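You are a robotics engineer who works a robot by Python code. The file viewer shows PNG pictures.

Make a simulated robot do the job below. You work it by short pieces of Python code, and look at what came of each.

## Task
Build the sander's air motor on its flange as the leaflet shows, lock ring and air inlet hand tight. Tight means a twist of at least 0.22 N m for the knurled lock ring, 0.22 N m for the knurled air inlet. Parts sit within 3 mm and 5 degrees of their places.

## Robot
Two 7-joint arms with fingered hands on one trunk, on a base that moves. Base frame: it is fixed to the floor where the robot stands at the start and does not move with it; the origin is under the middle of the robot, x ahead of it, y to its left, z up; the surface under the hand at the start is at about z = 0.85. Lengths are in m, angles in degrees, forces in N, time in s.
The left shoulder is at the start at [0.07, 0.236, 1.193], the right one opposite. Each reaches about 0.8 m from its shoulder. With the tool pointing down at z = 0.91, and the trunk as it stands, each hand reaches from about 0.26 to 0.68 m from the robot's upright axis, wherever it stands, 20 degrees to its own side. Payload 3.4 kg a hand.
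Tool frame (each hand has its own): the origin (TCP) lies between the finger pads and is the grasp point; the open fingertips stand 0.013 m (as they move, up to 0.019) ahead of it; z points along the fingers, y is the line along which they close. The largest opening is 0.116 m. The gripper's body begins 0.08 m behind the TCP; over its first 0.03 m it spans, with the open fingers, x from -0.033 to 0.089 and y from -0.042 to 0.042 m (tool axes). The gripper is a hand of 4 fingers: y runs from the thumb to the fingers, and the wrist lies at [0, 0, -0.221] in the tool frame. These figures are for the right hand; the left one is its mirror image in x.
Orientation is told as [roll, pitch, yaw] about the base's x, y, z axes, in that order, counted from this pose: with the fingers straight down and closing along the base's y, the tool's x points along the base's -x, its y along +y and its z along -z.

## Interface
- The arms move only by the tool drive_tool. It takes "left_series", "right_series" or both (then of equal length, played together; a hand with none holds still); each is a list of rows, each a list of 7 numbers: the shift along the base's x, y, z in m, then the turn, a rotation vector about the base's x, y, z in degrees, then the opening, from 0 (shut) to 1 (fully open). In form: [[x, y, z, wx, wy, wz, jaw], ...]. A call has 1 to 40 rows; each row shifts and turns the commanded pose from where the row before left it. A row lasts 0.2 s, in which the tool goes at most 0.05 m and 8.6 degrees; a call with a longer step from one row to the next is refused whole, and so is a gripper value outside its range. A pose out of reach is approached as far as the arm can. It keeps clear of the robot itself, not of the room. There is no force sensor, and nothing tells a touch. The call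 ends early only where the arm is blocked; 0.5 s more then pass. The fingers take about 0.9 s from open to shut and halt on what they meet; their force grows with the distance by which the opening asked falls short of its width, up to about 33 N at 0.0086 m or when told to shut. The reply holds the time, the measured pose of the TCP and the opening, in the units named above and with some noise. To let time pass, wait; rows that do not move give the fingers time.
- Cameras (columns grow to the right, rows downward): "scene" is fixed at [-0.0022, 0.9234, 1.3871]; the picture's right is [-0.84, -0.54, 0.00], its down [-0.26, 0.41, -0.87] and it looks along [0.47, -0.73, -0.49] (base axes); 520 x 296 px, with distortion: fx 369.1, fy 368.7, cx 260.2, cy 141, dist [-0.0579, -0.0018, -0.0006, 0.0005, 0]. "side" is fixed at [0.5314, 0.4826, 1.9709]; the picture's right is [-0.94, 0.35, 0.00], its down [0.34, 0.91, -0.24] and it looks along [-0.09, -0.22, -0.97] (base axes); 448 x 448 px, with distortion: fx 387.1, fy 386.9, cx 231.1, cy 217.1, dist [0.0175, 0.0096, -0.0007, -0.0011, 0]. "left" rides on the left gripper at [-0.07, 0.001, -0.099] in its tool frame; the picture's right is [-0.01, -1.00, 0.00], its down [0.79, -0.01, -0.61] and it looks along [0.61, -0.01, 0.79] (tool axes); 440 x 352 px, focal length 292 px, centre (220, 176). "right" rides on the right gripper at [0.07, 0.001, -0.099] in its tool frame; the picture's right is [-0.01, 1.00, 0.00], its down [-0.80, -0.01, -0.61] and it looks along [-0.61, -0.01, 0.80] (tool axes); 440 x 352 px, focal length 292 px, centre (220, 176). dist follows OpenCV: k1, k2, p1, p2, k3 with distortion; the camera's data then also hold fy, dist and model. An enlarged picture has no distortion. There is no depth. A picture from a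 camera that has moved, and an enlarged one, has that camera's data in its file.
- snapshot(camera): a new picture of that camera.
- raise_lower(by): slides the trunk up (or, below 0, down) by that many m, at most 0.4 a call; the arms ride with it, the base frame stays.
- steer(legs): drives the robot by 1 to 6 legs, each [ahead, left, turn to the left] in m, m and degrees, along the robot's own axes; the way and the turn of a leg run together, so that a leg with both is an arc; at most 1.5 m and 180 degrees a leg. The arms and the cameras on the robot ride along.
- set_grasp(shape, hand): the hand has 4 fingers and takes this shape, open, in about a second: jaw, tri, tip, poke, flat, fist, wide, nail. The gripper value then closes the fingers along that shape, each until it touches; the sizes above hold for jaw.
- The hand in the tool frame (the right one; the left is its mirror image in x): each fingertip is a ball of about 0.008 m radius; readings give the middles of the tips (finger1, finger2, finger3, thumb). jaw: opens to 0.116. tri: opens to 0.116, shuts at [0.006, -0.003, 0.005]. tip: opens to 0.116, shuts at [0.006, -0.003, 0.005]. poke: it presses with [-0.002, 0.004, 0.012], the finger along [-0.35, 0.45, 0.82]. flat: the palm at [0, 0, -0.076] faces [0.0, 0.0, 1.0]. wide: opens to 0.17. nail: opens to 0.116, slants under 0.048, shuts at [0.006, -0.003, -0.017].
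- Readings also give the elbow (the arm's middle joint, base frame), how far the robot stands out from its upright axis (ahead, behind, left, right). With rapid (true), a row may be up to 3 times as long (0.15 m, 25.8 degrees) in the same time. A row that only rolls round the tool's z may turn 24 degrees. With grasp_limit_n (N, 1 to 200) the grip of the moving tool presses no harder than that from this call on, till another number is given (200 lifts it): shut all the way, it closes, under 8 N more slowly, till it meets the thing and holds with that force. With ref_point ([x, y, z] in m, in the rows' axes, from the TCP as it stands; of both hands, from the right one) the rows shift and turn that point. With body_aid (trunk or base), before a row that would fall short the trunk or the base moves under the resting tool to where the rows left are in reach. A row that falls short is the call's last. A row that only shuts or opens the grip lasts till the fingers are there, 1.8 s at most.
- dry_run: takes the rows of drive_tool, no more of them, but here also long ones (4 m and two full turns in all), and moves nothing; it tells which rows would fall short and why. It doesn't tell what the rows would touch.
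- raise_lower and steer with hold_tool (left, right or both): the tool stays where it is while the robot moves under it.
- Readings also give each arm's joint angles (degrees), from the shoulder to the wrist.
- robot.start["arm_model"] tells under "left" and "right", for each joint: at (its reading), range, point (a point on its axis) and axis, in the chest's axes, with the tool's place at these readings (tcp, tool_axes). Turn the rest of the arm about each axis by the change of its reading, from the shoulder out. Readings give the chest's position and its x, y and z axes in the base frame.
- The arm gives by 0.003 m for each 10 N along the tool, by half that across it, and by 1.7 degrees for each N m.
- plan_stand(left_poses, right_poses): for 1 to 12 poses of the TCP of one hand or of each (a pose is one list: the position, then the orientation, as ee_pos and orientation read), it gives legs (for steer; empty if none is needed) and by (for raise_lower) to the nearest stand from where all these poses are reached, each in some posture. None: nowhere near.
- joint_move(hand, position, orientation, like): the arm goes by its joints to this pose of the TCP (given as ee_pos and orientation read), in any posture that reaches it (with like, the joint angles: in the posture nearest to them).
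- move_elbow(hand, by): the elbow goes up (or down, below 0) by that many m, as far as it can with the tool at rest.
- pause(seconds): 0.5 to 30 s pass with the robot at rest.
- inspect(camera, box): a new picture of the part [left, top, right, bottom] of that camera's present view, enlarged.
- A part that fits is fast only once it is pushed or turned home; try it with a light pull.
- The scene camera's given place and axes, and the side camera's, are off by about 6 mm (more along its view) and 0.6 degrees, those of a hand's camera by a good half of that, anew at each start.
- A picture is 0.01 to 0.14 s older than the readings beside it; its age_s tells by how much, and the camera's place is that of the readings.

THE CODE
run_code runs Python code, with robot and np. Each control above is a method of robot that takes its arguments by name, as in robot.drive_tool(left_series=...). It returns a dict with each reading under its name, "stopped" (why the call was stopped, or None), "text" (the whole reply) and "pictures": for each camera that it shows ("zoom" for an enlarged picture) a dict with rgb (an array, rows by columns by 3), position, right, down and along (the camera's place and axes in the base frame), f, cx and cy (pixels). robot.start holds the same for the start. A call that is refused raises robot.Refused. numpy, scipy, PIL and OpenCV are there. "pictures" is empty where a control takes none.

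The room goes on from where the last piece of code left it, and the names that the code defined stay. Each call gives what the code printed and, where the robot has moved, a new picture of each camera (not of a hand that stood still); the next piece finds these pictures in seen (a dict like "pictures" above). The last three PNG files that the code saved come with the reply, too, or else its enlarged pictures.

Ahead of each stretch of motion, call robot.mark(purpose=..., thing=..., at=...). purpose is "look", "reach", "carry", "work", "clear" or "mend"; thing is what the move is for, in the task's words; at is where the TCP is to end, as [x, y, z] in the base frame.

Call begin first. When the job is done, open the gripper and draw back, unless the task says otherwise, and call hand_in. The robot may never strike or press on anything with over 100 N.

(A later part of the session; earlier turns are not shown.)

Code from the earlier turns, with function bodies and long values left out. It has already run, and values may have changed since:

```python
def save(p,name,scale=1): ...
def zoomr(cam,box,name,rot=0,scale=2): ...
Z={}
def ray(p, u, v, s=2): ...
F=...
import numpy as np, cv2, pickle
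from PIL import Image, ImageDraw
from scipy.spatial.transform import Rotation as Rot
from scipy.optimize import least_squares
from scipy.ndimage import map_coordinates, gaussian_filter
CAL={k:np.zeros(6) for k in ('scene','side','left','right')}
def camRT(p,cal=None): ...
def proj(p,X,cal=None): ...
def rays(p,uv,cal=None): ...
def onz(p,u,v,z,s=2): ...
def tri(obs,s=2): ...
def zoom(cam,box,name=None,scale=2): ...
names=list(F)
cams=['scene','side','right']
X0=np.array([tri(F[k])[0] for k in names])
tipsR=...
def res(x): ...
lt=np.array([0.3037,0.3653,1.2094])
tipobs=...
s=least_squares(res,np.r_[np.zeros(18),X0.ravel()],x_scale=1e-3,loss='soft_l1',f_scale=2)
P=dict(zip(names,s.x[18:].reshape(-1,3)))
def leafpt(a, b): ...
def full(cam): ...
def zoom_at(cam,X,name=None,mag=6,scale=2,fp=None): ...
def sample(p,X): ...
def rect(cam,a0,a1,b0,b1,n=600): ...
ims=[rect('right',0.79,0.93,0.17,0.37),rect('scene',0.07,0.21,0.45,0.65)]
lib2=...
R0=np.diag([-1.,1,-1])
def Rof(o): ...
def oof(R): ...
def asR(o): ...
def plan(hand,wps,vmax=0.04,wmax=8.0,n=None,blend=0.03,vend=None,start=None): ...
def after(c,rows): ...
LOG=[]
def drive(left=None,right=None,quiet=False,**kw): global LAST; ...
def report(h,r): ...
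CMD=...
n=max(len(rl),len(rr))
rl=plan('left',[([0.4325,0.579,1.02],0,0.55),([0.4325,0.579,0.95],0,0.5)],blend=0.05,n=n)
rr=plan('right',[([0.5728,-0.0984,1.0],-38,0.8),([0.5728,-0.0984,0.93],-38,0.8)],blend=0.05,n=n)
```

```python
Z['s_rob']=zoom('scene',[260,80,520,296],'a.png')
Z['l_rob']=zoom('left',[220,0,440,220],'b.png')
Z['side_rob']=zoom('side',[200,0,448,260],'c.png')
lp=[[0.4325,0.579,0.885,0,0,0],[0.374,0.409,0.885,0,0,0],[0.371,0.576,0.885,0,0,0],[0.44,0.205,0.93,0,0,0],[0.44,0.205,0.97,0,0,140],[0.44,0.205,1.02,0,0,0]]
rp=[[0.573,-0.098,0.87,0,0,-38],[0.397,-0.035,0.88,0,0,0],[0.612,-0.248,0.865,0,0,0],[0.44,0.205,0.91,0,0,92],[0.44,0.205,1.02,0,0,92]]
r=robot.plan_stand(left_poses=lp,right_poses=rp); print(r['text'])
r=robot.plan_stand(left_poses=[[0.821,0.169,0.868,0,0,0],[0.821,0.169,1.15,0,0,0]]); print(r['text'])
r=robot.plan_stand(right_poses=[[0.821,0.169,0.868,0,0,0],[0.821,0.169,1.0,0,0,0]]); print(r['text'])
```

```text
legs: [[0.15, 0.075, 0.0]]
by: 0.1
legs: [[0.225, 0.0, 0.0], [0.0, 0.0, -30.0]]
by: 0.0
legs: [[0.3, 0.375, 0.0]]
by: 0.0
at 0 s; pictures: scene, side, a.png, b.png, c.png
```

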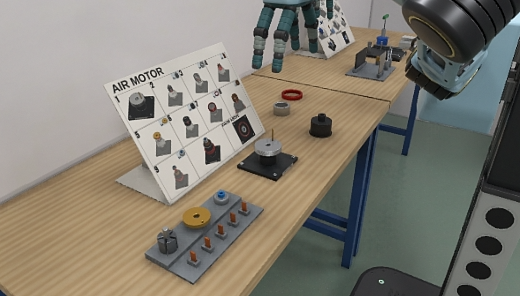

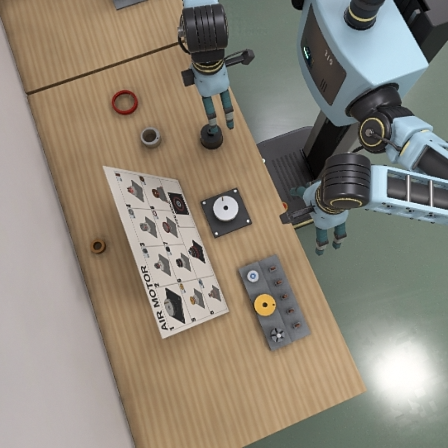

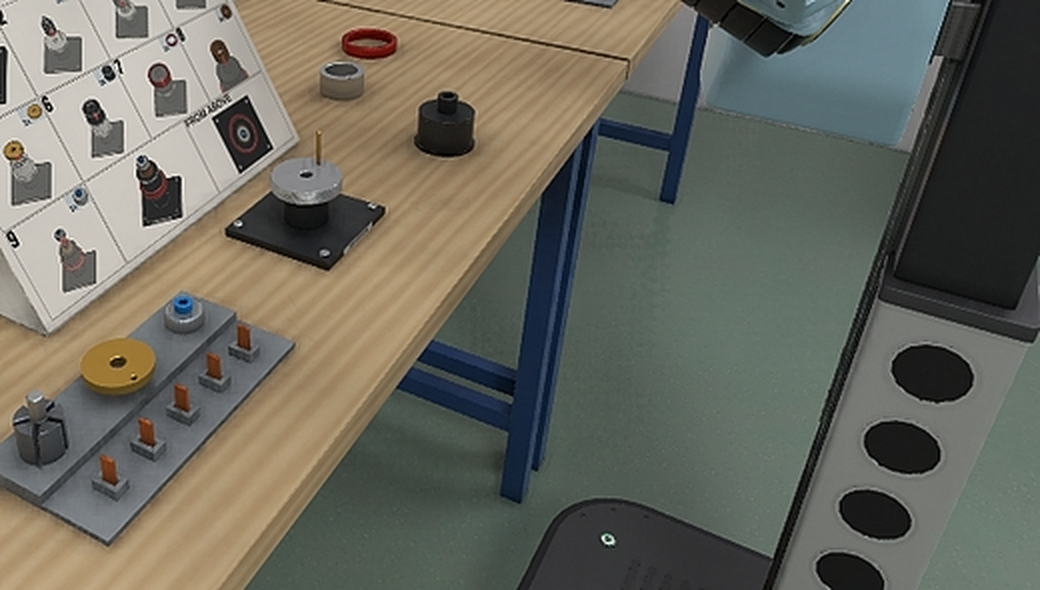

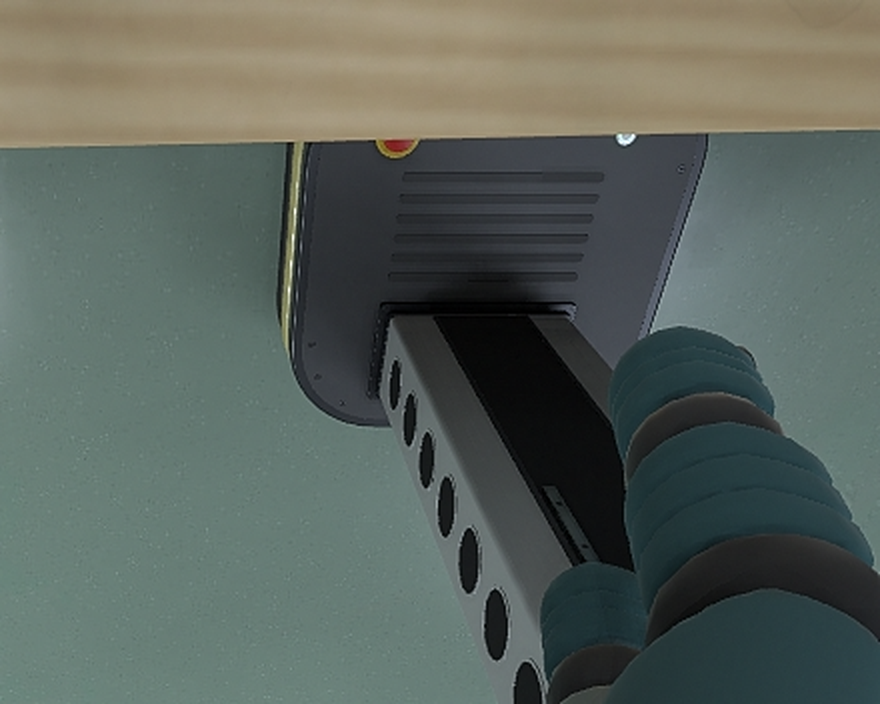

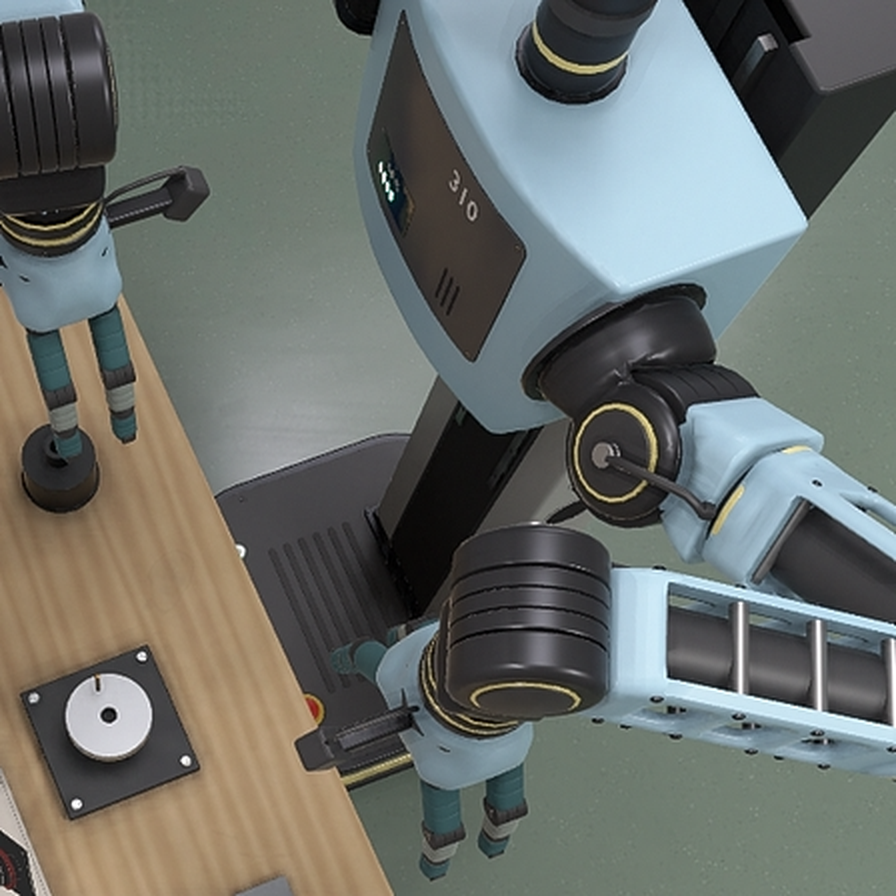

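```python
lib3=r'''
AM=robot.start['arm_model']
def fk(h,q):
    m=AM[h]; pts=np.array(m['point']);ax=np.array(m['axis']); ax=ax/np.linalg.norm(ax,axis=1,keepdims=True)
    R=np.eye(3);t=np.zeros(3);J=[];A=[]
    for i in range(7):
        J.append(R@pts[i]+t);A.append(R@ax[i])
        Ri=cv2.Rodrigues(ax[i]*np.radians(q[i]-m['at'][i]))[0]
        t=t+R@(pts[i]-Ri@pts[i]);R=R@Ri
    return R@np.array(m['tcp'])+t,R@np.array(m['tool_axes']).T,np.array(J),np.array(A)
def ik(h,p,R,stand,q0=None,elbow_up=0.0,it=120):
    bx,by,hd,cz=stand; B=Rot.from_euler('z',hd,degrees=True).as_matrix(); o=np.array([bx,by,cz])
    pc=B.T@(np.asarray(p)-o);Rc=B.T@R
    rg=np.array(AM[h]['range']);mid=rg.mean(1);half=(rg[:,1]-rg[:,0])/2
    q=np.array(q0 if q0 is not None else [45,40,0,80,0,0,0],float)
    for k in range(it):
        t,Rt,J,A=fk(h,q); e=np.r_[pc-t,0.2*cv2.Rodrigues(Rc@Rt.T)[0].ravel()]
        Jm=np.vstack([np.cross(A,t-J).T,0.2*A.T]); Ji=Jm.T@np.linalg.inv(Jm@Jm.T+1e-5*np.eye(6))
        u=(q-mid)/half; g=-0.3*u**7-0.02*u
        if elbow_up: g[:3]+=elbow_up*np.cross(A[:3],J[3]-J[:3])[:,2]
        dq=Ji@e+(np.eye(7)-Ji@Jm)@g*(k<it-10); dq*=min(1,0.3/max(1e-9,np.abs(dq).max()))
        q=np.clip(q+np.degrees(dq),rg[:,0],rg[:,1])
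    t,Rt,J,A=fk(h,q)
    return q,np.linalg.norm(pc-t)+0.2*np.linalg.norm(cv2.Rodrigues(Rc@Rt.T)[0]),np.min(np.minimum(q-rg[:,0],rg[:,1]-q)[:6]),J@B.T+o
'''
exec(lib3)
seeds={'left':[[25,80,7,90,-50,90,-60],[50,30,40,80,-70,90,-60]],'right':[[60,20,-60,70,90,-90,-10],[30,70,-10,90,50,-90,-60]]}
def best(h,p,stand,**k):
    out=[ik(h,p[:3],Rof(p[3:]),stand,q0,**k) for q0 in seeds[h]]
    return min(out,key=lambda o:(o[1]>0.001,-o[2]))
for stand in [(0.1,0.1,0,1.193),(0.1,0.1,0,1.29),(0.15,0.075,0,1.29),(0.1,0.15,0,1.27),(0.12,0.14,0,1.27),(0.08,0.18,0,1.27)]:
    print(stand,[ (int(o[2]) if o[1]<0.001 else None) for o in [best('left',p,stand) for p in lp]],[ (int(o[2]) if o[1]<0.001 else None) for o in [best('right',p,stand) for p in rp]])
print('edge',onz(Z['l_rob'],0,148,0.85),onz(Z['l_rob'],880,130,0.85),'leg',onz(Z['s_rob'],512,498,0.0))
print('col',onz(Z['l_rob'],385,305,0.27),onz(Z['l_rob'],575,305,0.27), tri([(Z['l_rob'],385,305),(Z['side_rob'],415,612)]), tri([(Z['l_rob'],625,137),(Z['s_rob'],608,540),(Z['side_rob'],240,551)]))
```

```text
(0.1, 0.1, 0, 1.193) [23, 0, 16, 15, 15, 15] [30, 7, 30, 20, 20]
(0.1, 0.1, 0, 1.29) [30, 11, 20, 22, 18, 15] [35, 18, 38, 20, 20]
(0.15, 0.075, 0, 1.29) [22, 5, 17, 10, 6, 3] [35, 12, 39, 15, 14]
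(0.1, 0.15, 0, 1.27) [30, 6, 19, 26, 23, 21] [35, 12, 37, 30, 30]
(0.12, 0.14, 0, 1.27) [25, 3, 17, 20, 17, 15] [35, 9, 37, 28, 28]
(0.08, 0.18, 0, 1.27) [31, 10, 19, 34, 31, 29] [35, 15, 36, 32, 30]
edge [0.2639 0.4448 0.85  ] [0.275 0.043 0.85 ] leg [ 0.3381 -0.3479  0.    ]
col [-0.0413  0.1192  0.27  ] [-0.0395 -0.1     0.27  ] (array([0.0481, 0.1469, 0.5233]), [32.58, 32.58]) (array([ 0.135 , -0.1164,  0.2528]), [5.03, 1.53, 3.54])
at 0 s; pictures: none, as the robot has not moved
```

```python
lp=[[0.4325,0.579,0.885,0,0,0],[0.374,0.409,0.885,0,0,0],[0.374,0.409,0.97,0,0,0],[0.371,0.576,0.885,0,0,0],[0.44,0.205,0.93,0,0,0],[0.44,0.205,0.97,0,0,140],[0.44,0.205,1.02,0,0,0]]
for stand in [(0.05,0.12,0,1.25),(0.05,0.16,0,1.193),(0.05,0.16,0,1.25),(0.05,0.16,0,1.3),(0.07,0.14,0,1.3),(0.03,0.16,0,1.25),(0.06,0.1,0,1.3)]:
    print(stand,[ (int(o[2]) if o[1]<0.001 else None) for o in [best('left',p,stand) for p in lp]],[ (int(o[2]) if o[1]<0.001 else None) for o in [best('right',p,stand) for p in rp]])
st=(0.05,0.15,0,1.27)
for p in lp: o=best('left',p,st); print(p,o[0].round(0),o[3][3])
for p in rp: o=best('right',p,st); print(p,o[0].round(0),o[3][3])
```

```text
(0.05, 0.12, 0, 1.25) [43, 14, 7, 26, 31, 29, 28] [33, 21, 33, 23, 24]
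(0.05, 0.16, 0, 1.193) [33, 8, 4, 20, 33, 32, 30] [30, 14, 29, 30, 26]
(0.05, 0.16, 0, 1.25) [37, 13, 6, 25, 36, 33, 32] [33, 19, 33, 31, 28]
(0.05, 0.16, 0, 1.3) [43, 19, 9, 31, 38, 33, 33] [36, 25, 35, 30, 30]
(0.07, 0.14, 0, 1.3) [41, 16, 6, 24, 33, 30, 27] [36, 22, 38, 27, 28]
(0.03, 0.16, 0, 1.25) [41, 17, 10, 28, 36, 33, 32] [33, 23, 33, 30, 28]
(0.06, 0.1, 0, 1.3) [50, 19, 10, 26, 31, 28, 25] [35, 26, 37, 18, 20]
[0.4325, 0.579, 0.885, 0, 0, 0] [  24.   82.  -49.  103. -104.   69.  -69.] [0.1602 0.6517 1.2228]
[0.374, 0.409, 0.885, 0, 0, 0] [  40.   73.  -72.  128. -120.   76.  -33.] [0.1932 0.6378 1.1954]
[0.374, 0.409, 0.97, 0, 0, 0] [  49.   78.  -65.  136. -107.   85.  -33.] [0.1866 0.6469 1.2268]
[0.371, 0.576, 0.885, 0, 0, 0] [ -38.   69.   17.  115. -115.   78.  -72.] [0.0837 0.6429 1.1836]
[0.44, 0.205, 0.93, 0, 0, 0] [  80.   29. -100.  108. -104.   78.   -9.] [0.3653 0.4925 1.2201]
[0.44, 0.205, 0.97, 0, 0, 140] [ 84.  30. -98. 110. -99.  82. 131.] [0.3665 0.4969 1.2396]
[0.44, 0.205, 1.02, 0, 0, 0] [  94.   30. -100.  112.  -89.   82.   -8.] [0.3676 0.4979 1.2855]
[0.573, -0.098, 0.87, 0, 0, -38] [ 57.  40. -72.  76.  67. -80. -18.] [ 0.3122 -0.2432  1.1532]
[0.397, -0.035, 0.88, 0, 0, 0] [ 49.  56. -80. 122.  58. -82. -24.] [ 0.2547 -0.2985  1.1583]
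[0.612, -0.248, 0.865, 0, 0, 0] [ 56.  39. -57.  48.  64. -79. -86.] [ 0.3148 -0.2405  1.1541]
[0.44, 0.205, 0.91, 0, 0, 92] [ 71.   6. -95.  87.  71. -83. -99.] [ 0.3769 -0.0896  1.1784]
[0.44, 0.205, 1.02, 0, 0, 92] [ 89.   7. -94.  94.  89. -86. -96.] [ 0.3924 -0.0952  1.265 ]
at 0 s; pictures: none, as the robot has not moved
```

```python
st=(0.035,0.14,0,1.193)
print([ (int(o[2]) if o[1]<0.001 else None) for o in [best('left',p,st) for p in lp]],[ (int(o[2]) if o[1]<0.001 else None) for o in [best('right',p,st) for p in rp]])
robot.mark(purpose='reach',thing='rotor',at=[0.4325,0.579,0.885])
r=robot.steer(legs=[[0.035,0.14,0]]); LAST=r
print(r['text'])
for h in('left','right'):
    p=r['pictures'].get(h) or full(h); print(h,{k:v for k,v in p.items() if k!='rgb'})
```

```text
[36, 11, 8, 24, 33, 32, 29] [29, 18, 29, 27, 25]
time: 2.3
left_ee_pos: [0.34, 0.5029, 1.2092]
left_orientation: [0.0, 0.2, 0.0]
left_finger_gap: 0.1159
left_shape: jaw
left_fingertips: [[-0.0193, 0.0659, 0.0046], [0.0185, 0.0656, 0.0049], [0.0191, -0.0662, 0.0049], [-0.0187, -0.066, 0.0044]]
left_joint angles: [25.9, 118.7, 6.9, 116.0, -49.7, 106.6, -63.0]
left_elbow: [0.0717, 0.6141, 1.3292]
right_ee_pos: [0.4447, 0.1822, 1.2083]
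right_orientation: [-0.1, 0.1, 0.0]
right_finger_gap: 0.116
right_shape: jaw
right_fingertips: [[0.0191, 0.067, 0.0053], [-0.0193, 0.0656, 0.0052], [-0.0192, -0.0661, 0.0056], [0.0195, -0.0659, 0.0048]]
right_joint angles: [109.6, 1.9, -69.2, 73.4, 104.2, -115.2, -11.6]
right_elbow: [0.3614, -0.0786, 1.2951]
trunk travel left (down, up): [-0.7, 0.24]
robot x, y, heading: [0.0336, 0.1398, 0.3]
stands out: [0.451, 0.263, 0.551, 0.297]
chest position: [0.0379, 0.1388, 1.1939]
chest axes: [[1.0, 0.0, -0.0019], [0.0, 1.0, -0.0009], [0.0019, 0.0009, 1.0]]
left {'position': array([0.4092, 0.503 , 1.3076]), 'right': array([ 0.0084, -1.    ,  0.0006]), 'down': array([-0.7948, -0.0063,  0.6067]), 'along': array([-0.6067, -0.0056, -0.7949]), 'f': 292.4, 'cx': 220.0, 'cy': 176.0, 'age_s': 0.117, 'cam': 'left'}
right {'position': array([0.3755, 0.1816, 1.3086]), 'right': array([ 0.0093,  1.    , -0.0005]), 'down': array([ 0.7968, -0.0072,  0.6042]), 'along': array([ 0.6042, -0.006 , -0.7968]), 'f': 292.4, 'cx': 220.0, 'cy': 176.0, 'age_s': 0.095, 'cam': 'right'}
at 2 s; pictures: scene, right, left, side
```

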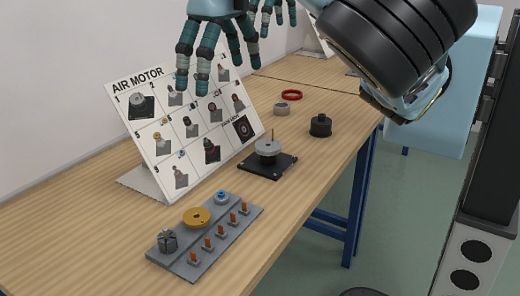

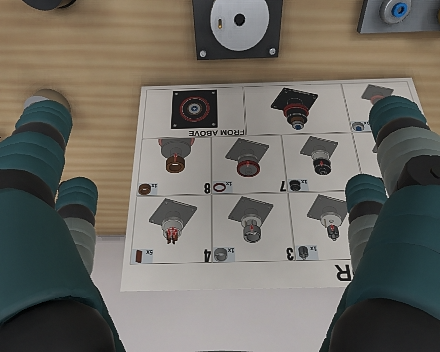

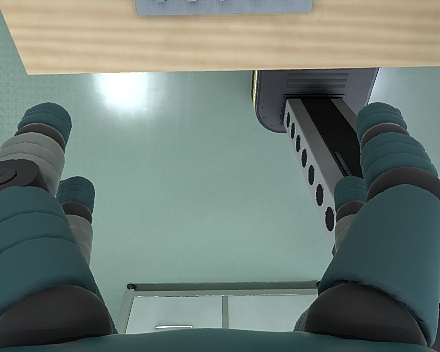

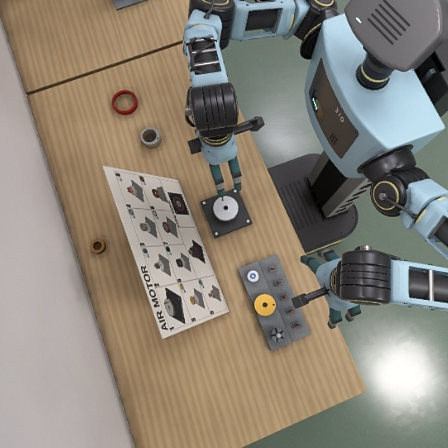

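```python
Z['r_flange2']=zoom('right',[188,0,288,80],'a.png')
Z['r_blue']=zoom('right',[355,0,435,64],'b.png')
Z['r_leaf2']=zoom('right',[100,60,440,332],'c.png')
CMD['left']['p']=np.array([0.3396,0.5028,1.209]); CMD['right']['p']=np.array([0.4452,0.1816,1.2088])
wl=[([0.4325,0.579,1.02],0,0.55),([0.4325,0.579,0.95],0,0.5)]
wr=[([0.5728,-0.0984,1.02],-38,0.8),([0.5728,-0.0984,0.93],-38,0.8)]
n=len(plan('right',wr,blend=0.05))
rl=plan('left',wl,blend=0.05,n=n);rr=plan('right',wr,blend=0.05,n=n)
t=robot.dry_run(left_series=rl,right_series=rr)['text']; print(t)
if t.startswith('every row'):
    robot.mark(purpose='reach',thing='rotor (left hand) and cylinder (right hand)',at=[0.4325,0.579,0.885])
    r=drive(rl,rr)
    for h in('left','right'): print(h,{k:v for k,v in r['pictures'][h].items() if k!='rgb'})
```

```text
every row is in reach
left fingertips at the last pose, as now bent (base frame): [[0.45, 0.645, 0.945], [0.412, 0.645, 0.945], [0.412, 0.513, 0.945], [0.45, 0.513, 0.945]]
right fingertips at the last pose, as now bent (base frame): [[0.597, -0.035, 0.925], [0.627, -0.059, 0.925], [0.545, -0.163, 0.925], [0.515, -0.139, 0.925]]
left t 6.3 cmd [0.4325 0.579  0.95  ] [0. 0. 0.] 0.5 | read [0.4308, 0.5798, 0.9501] [-0.1, 0.2, 0.0] gap 0.0574 q [-5.9, 104.2, -6.3, 109.0, -80.2, 73.9, -72.4]
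right t 6.3 cmd [ 0.5728 -0.0984  0.93  ] [  0.   0. -38.] 0.8 | read [0.5719, -0.0978, 0.9316] [0.0, 0.2, -38.3] gap 0.0935 q [92.2, 44.7, -99.7, 84.8, 92.5, -81.9, -12.0]
Traceback (most recent call last):
  File "code19", line 14, in <module>
    for h in('left','right'): print(h,{k:v for k,v in r['pictures'][h].items() if k!='rgb'})
                                                      ~~~~~~~~~~~~~^^^
KeyError: 'left'
at 6 s; pictures: scene, right, left, side, a.png, b.png, c.png
```

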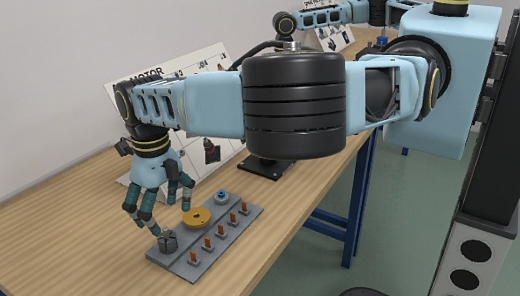

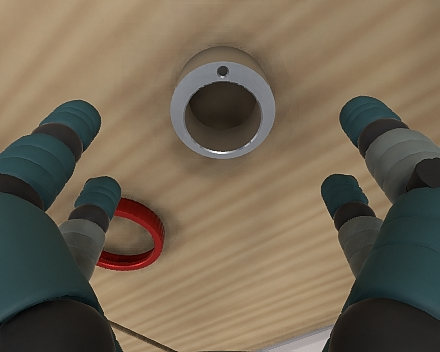

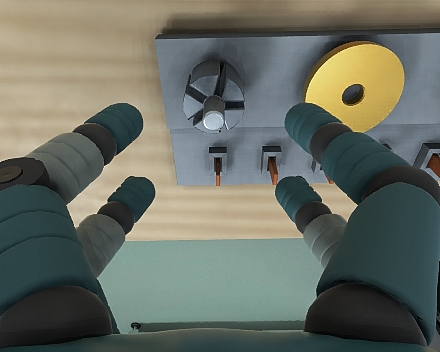

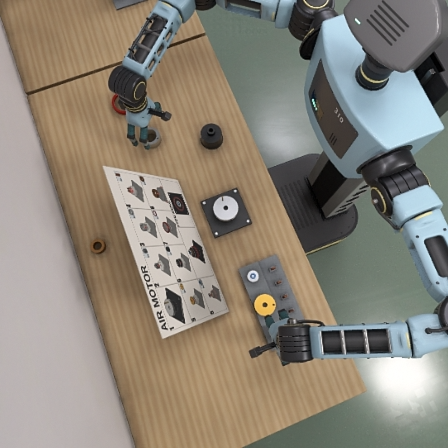

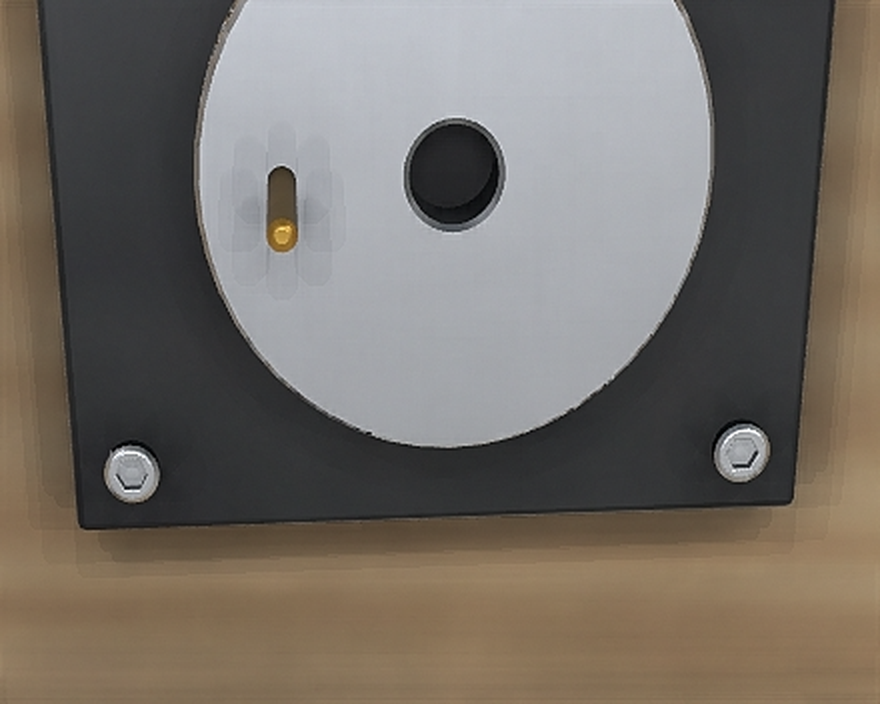

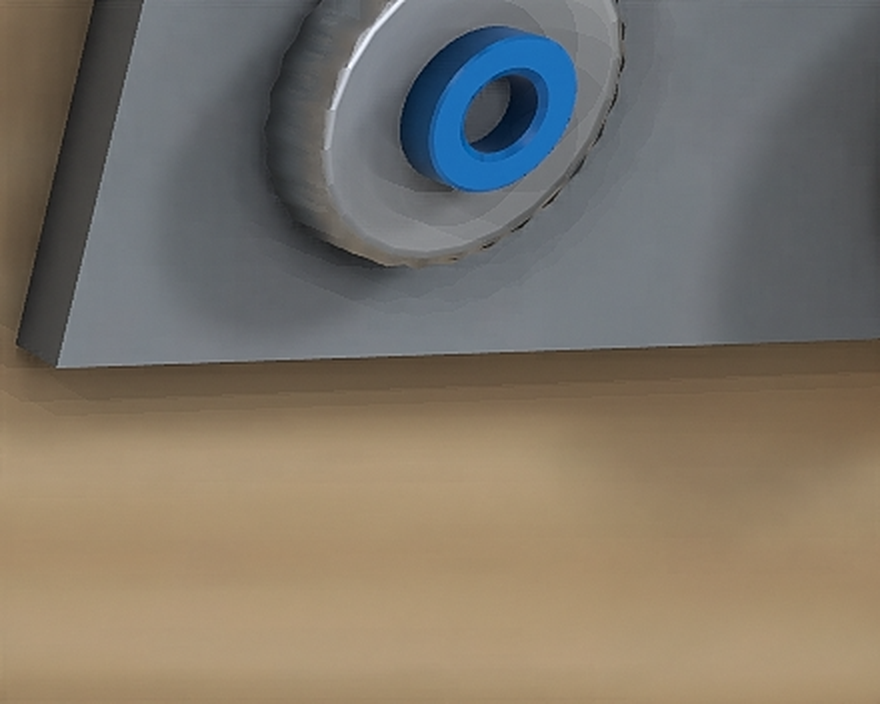

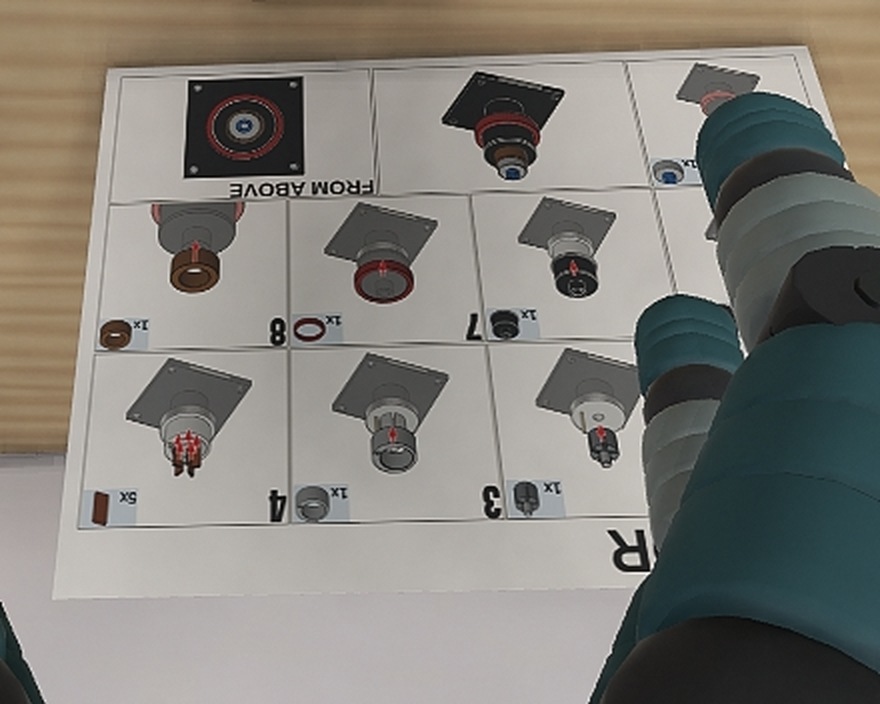

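```python
print(LAST['text'])
for h in('left','right'): print(h,{k:v for k,v in seen[h].items() if k!='rgb'})
Z['l_rot']=zoom('left',[150,25,290,137],'a.png')
Z['l_plate']=zoom('left',[290,25,430,137],'b.png')
Z['l_van']=zoom('left',[160,110,300,222],'c.png')
```

```text
time: 6.3
left_ee_pos: [0.4308, 0.5798, 0.9501]
left_orientation: [-0.1, 0.2, 0.0]
left_finger_gap: 0.0574
left_shape: jaw
left_fingertips: [[-0.02, 0.0359, 0.0039], [0.0182, 0.0355, 0.0039], [0.0194, -0.0375, 0.004], [-0.0196, -0.0369, 0.0058]]
left_joint angles: [-5.9, 104.2, -6.3, 109.0, -80.2, 73.9, -72.4]
left_elbow: [0.1403, 0.6424, 1.2526]
right_ee_pos: [0.5719, -0.0978, 0.9316]
right_orientation: [0.0, 0.2, -38.3]
right_finger_gap: 0.0935
right_shape: jaw
right_fingertips: [[0.019, 0.0547, 0.005], [-0.0194, 0.0539, 0.0044], [-0.019, -0.0547, 0.0051], [0.0185, -0.0533, 0.005]]
right_joint angles: [92.2, 44.7, -99.7, 84.8, 92.5, -81.9, -12.0]
right_elbow: [0.3207, -0.2689, 1.1955]
left joints allow a turn about the tool's z of: [100.0, -270.0]
right joints allow a turn about the tool's z of: [180.0, -160.0]
trunk travel left (down, up): [-0.7, 0.24]
robot x, y, heading: [0.0336, 0.1398, 0.3]
stands out: [0.601, 0.263, 0.569, 0.477]
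chest position: [0.0396, 0.1395, 1.1913]
chest axes: [[1.0, 0.0, -0.0024], [0.0, 1.0, -0.0006], [0.0024, 0.0006, 1.0]]
left {'position': array([0.5013, 0.5795, 1.049 ]), 'right': array([ 0.0095, -1.    ,  0.0021]), 'down': array([-0.7924, -0.0062,  0.6101]), 'along': array([-0.61  , -0.0075, -0.7924]), 'f': 292.4, 'cx': 220.0, 'cy': 176.0, 'age_s': 0.117}
right {'position': array([ 0.5162, -0.0557,  1.0321]), 'right': array([0.6267, 0.7793, 0.0005]), 'down': array([ 0.6208, -0.4996,  0.6042]), 'along': array([ 0.4711, -0.3783, -0.7968]), 'f': 292.4, 'cx': 220.0, 'cy': 176.0, 'age_s': 0.095}
at 6 s; pictures: a.png, b.png, c.png
```

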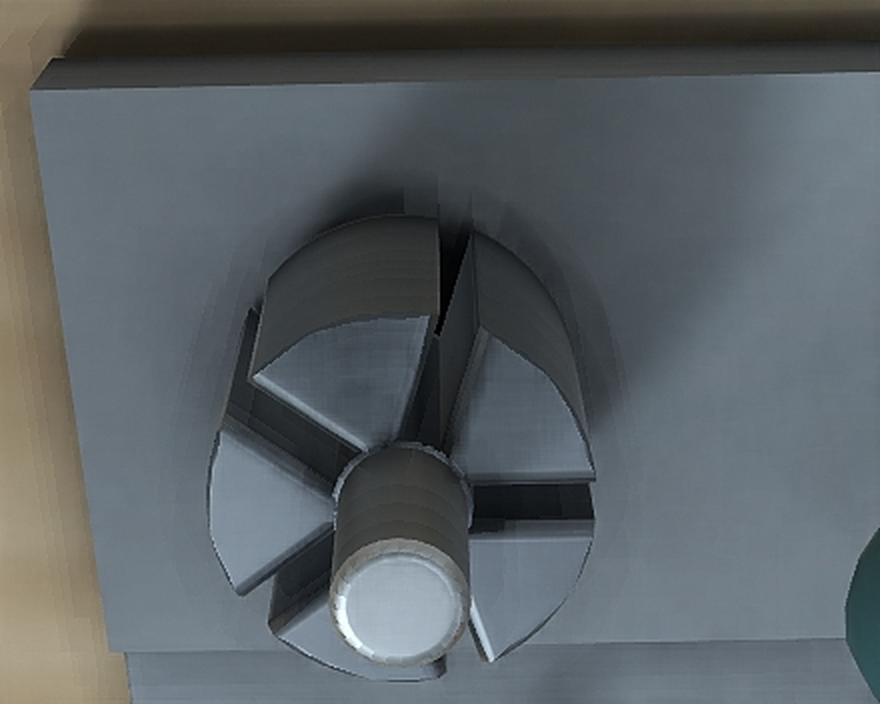

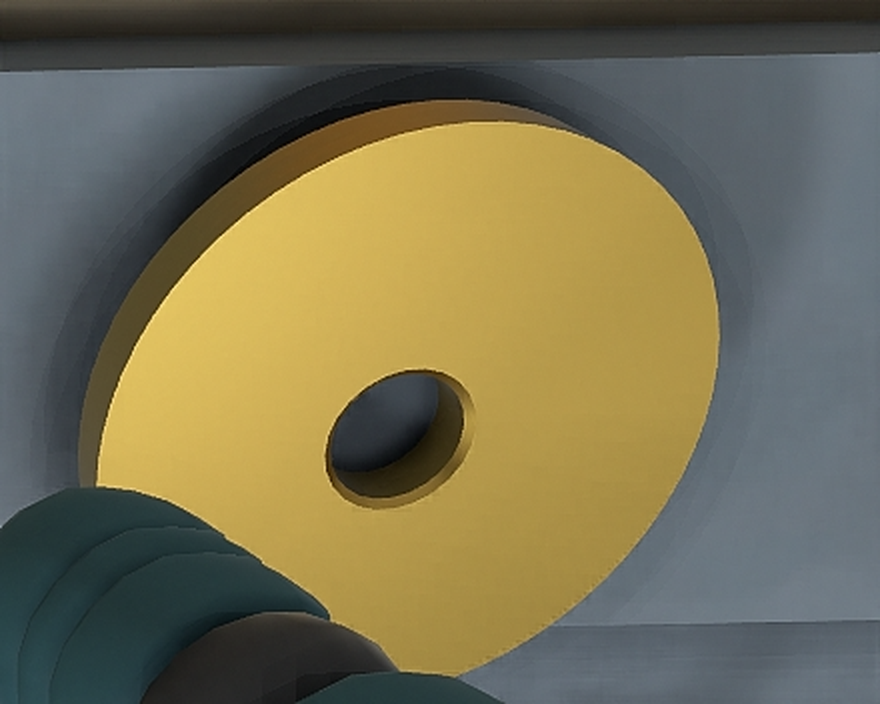

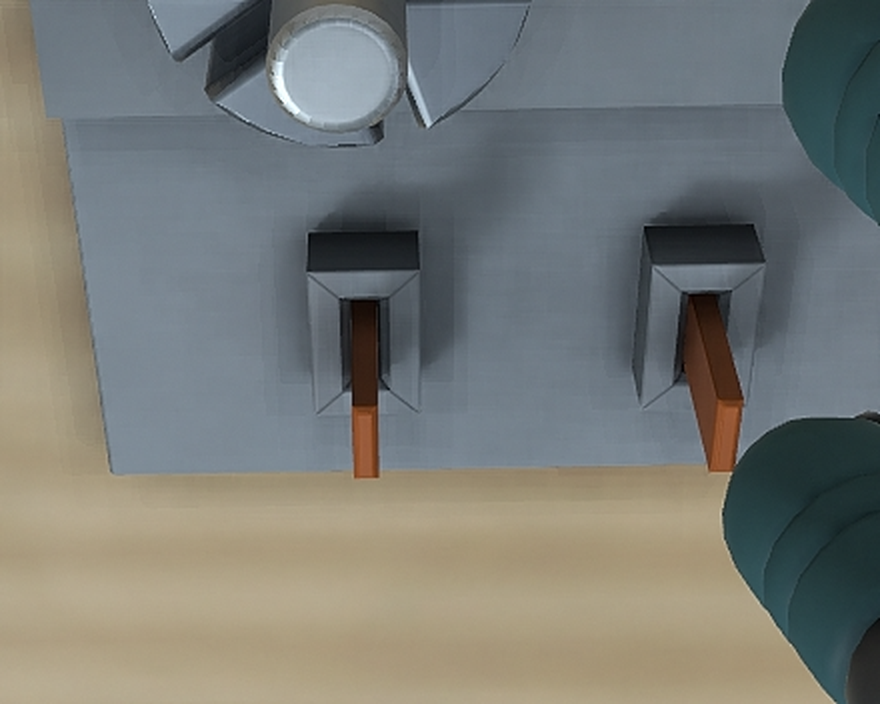

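```python
Z['r_cyl2']=zoom('right',[148,42,298,162],'a.png')
Z['r_ring2']=zoom('right',[65,170,195,274],'b.png')
Z['s_lf']=zoom('scene',[110,160,230,260],'c.png')
```

```text
at 6 s; pictures: a.png, b.png, c.png
```

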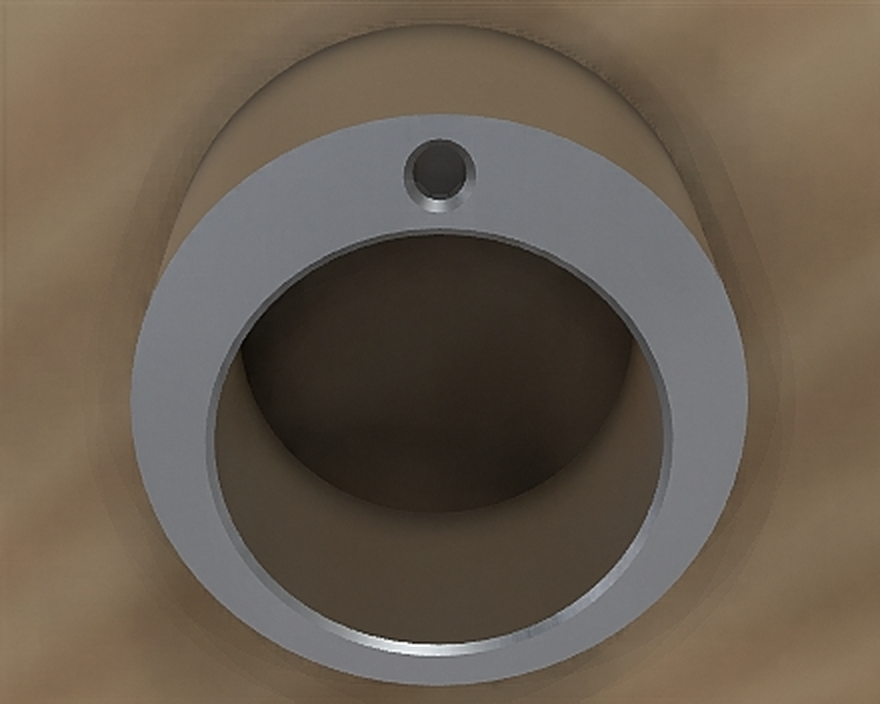

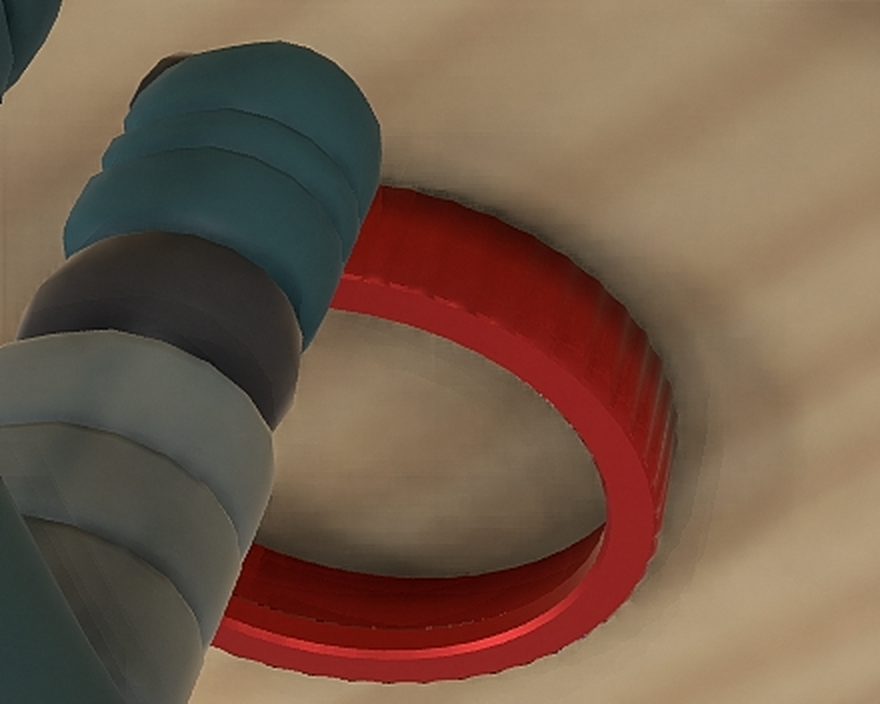

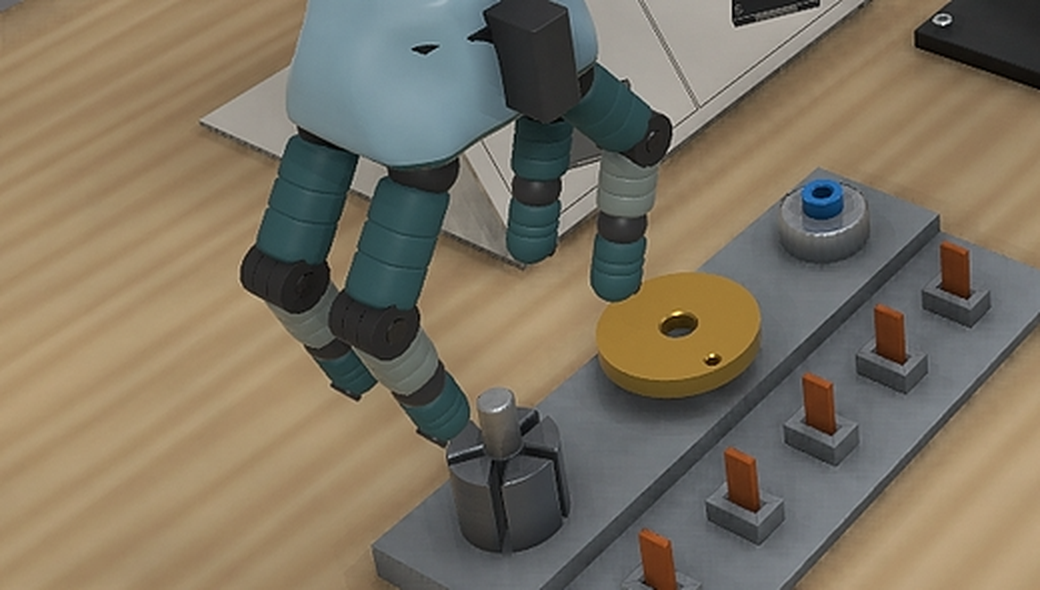

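```python
lib4=r'''
def basis(n):
    n=np.asarray(n,float);n=n/np.linalg.norm(n);a=np.array([1.,0,0])-n*n[0];a/=np.linalg.norm(a);return a,np.cross(n,a),n
def circ(C,r,n=(0,0,1),th=None):
    a,b,_=basis(n); th=np.radians(np.arange(0,360,3.) if th is None else np.asarray(th,float))
    return np.asarray(C)+r*(np.outer(np.cos(th),a)+np.outer(np.sin(th),b))
def smooth(p,sig=0.8):
    k='sm%g'%sig
    if k not in p: p[k]=gaussian_filter(np.asarray(p['rgb'],np.float32),(sig,sig,0))
    return p[k]
def edges_along(p,uv,nrm,w,sign=0,thr=3):
    im=smooth(p);H,W=im.shape[:2];t=np.arange(-w,w+.01,.25)
    pts=uv[:,None]+nrm[:,None]*t[None,:,None]
    ok=(pts[...,0].min(1)>1)&(pts[...,0].max(1)<W-1)&(pts[...,1].min(1)>1)&(pts[...,1].max(1)<H-1)
    v=np.stack([map_coordinates(im[...,c],[pts[...,1]-.5,pts[...,0]-.5],order=1,mode='nearest') for c in range(3)],-1)
    g=gaussian_filter(np.gradient(v,.25,axis=1),(0,2,0))
    m=np.linalg.norm(g,axis=-1)/1.73 if sign==0 else sign*g.mean(-1)
    i=m.argmax(1);j=np.clip(i,1,len(t)-2);ar=np.arange(len(uv))
    a,b,c=m[ar,j-1],m[ar,j],m[ar,j+1]
    off=np.clip(0.5*(a-c)/np.minimum(a-2*b+c,-1e-9),-1,1)
    ok&=(i>0)&(i<len(t)-1)&(b>thr)
    return (uv+nrm*(t[j]+off*.25)[:,None])[ok]
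def edge_circle(p,C,r,n=(0,0,1),th=None,w=4,sign=0,thr=3):
    th=np.arange(0,360,3.) if th is None else np.asarray(th,float)
    uv=proj(p,circ(C,r,n,th));tg=proj(p,circ(C,r,n,th+0.5))-uv
    nr=np.c_[tg[:,1],-tg[:,0]];nr/=np.linalg.norm(nr,axis=1,keepdims=True)
    nr*=np.sign(((proj(p,circ(C,r*1.01,n,th))-uv)*nr).sum(1))[:,None]
    return edges_along(p,uv,nr,w,sign,thr)
def circ_res(p,E,C,r,n=(0,0,1),cal=None):
    o,d=rays(p,E,cal);n=np.asarray(n,float);n=n/np.linalg.norm(n)
    X=o+d*(((C-o)@n)/(d@n))[:,None];v=X-C;u=v/np.linalg.norm(v,axis=1,keepdims=True)
    Q=C+r*u;q=proj(p,Q,cal);tg=proj(p,Q+1e-5*np.cross(n,u),cal)-q;tg/=np.linalg.norm(tg,axis=1,keepdims=True)
    return (E-q)[:,0]*tg[:,1]-(E-q)[:,1]*tg[:,0]
def fit_circle(p,C,r,free='xyr',n=(0,0,1),th=None,ws=(8,4,2),sign=0,thr=3):
    v=np.r_[C,r,n[0]/n[2],n[1]/n[2]].astype(float);idx=['xyzrab'.index(c) for c in free]
    for w in ws:
        E=edge_circle(p,v[:3],v[3],(v[4],v[5],1),th,w,sign,thr)
        def f(x):
            y=v.copy();y[idx]=x;return circ_res(p,E,y[:3],y[3],(y[4],y[5],1))
        s=least_squares(f,v[idx],loss='cauchy',f_scale=max(.3,w/6),x_scale=np.array([1e-3]*4+[.03,.03])[idx]);v[idx]=s.x
    e=f(s.x);inl=np.abs(e)<0.7
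    return dict(C=v[:3].copy(),r=v[3],n=np.array([v[4],v[5],1])/np.linalg.norm([v[4],v[5],1]),E=E[inl],rms=e[inl].std(),N=(int(inl.sum()),len(E)))
def show(p,name,curves=(),pts=(),scale=2,ret=False):
    im=Image.fromarray(np.asarray(p['rgb']).astype(np.uint8));im=im.resize((im.width*scale,im.height*scale),Image.LANCZOS);d=ImageDraw.Draw(im)
    cols=['lime','red','cyan','yellow','magenta','orange','white']
    for i,c in enumerate(curves):
        for u,v in proj(p,np.atleast_2d(c))*scale: d.ellipse([u-1,v-1,u+.5,v+.5],fill=cols[i%7])
    for E in pts:
        for u,v in np.asarray(E)*scale: d.ellipse([u-1,v-1,u+.5,v+.5],fill='blue')
    if name: im.save(name)
    return im
def pf(f): return 'C %s r %.2f rms %.2f N %s'%((f['C']*1000).round(2),f['r']*1000,f['rms'],f['N'])
'''
exec(lib4)
CE={}
def addc(name,pk,C,r,**k):
    f=fit_circle(Z[pk],np.array(C,float),r,**k); print(name,pk,pf(f)); CE.setdefault(name,[]).append((pk,f['E'])); return f
for pk in('side_flange','s_flange','r_flange','r_flange2'):
    f=addc('flange',pk,P['hole'],0.0355); addc('hole',pk,[f['C'][0],f['C'][1],P['hole'][2]],0.0073,ws=(3,1.5))
c=onz(Z['l_plate'],401,438,0.8828);print(c)
for pk,C in(('side_tray1',P['plate']),('s_tray2',P['plate']),('l_plate',c)):
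    f=addc('plate',pk,C,0.030)
for pk in('side_ring','s_cyl','r_cyl','r_cyl2'):
    f=addc('cyl',pk,[0.5728,-0.0984,0.8812],0.030,ws=(10,5,2))
show(Z['r_cyl2'],'a.png',[circ(f['C'],f['r'])],[f['E']])
print(onz(Z['l_rot'],400,601,0.9139),onz(Z['l_rot'],30,89,0.8645),P['tc4'])
```

```text
flange side_flange C [440.11 204.65 911.06] r 35.22 rms 0.13 N (118, 120)
hole side_flange C [440.2  204.75 911.06] r 6.82 rms 0.18 N (102, 103)
flange s_flange C [439.42 205.31 911.06] r 35.29 rms 0.28 N (103, 114)
hole s_flange C [439.1  206.04 911.06] r 6.05 rms 0.29 N (114, 118)
flange r_flange C [440.19 204.73 911.06] r 35.24 rms 0.26 N (89, 111)
hole r_flange C [440.21 204.74 911.06] r 6.98 rms 0.19 N (109, 110)
flange r_flange2 C [440.9  205.44 911.06] r 35.22 rms 0.27 N (70, 78)
hole r_flange2 C [440.73 205.42 911.06] r 7.01 rms 0.10 N (120, 120)
[0.4347 0.4994 0.8828]
plate side_tray1 C [434.41 493.93 882.79] r 28.97 rms 0.09 N (120, 120)
plate s_tray2 C [434.24 494.2  882.79] r 28.88 rms 0.10 N (120, 120)
plate l_plate C [434.86 501.22 882.8 ] r 29.89 rms 0.34 N (34, 48)
cyl side_ring C [572.95 -98.29 881.2 ] r 28.90 rms 0.09 N (120, 120)
cyl s_cyl C [568.94 -99.08 881.2 ] r 25.64 rms 0.37 N (51, 81)
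cyl r_cyl C [573.06 -98.53 881.2 ] r 28.94 rms 0.10 N (120, 120)
cyl r_cyl2 C [573.53 -99.66 881.2 ] r 29.05 rms 0.14 N (120, 120)
[0.4328 0.5818 0.9139] [0.46   0.6169 0.8645] [0.4617 0.614  0.8644]
at 6 s; pictures: a.png
```

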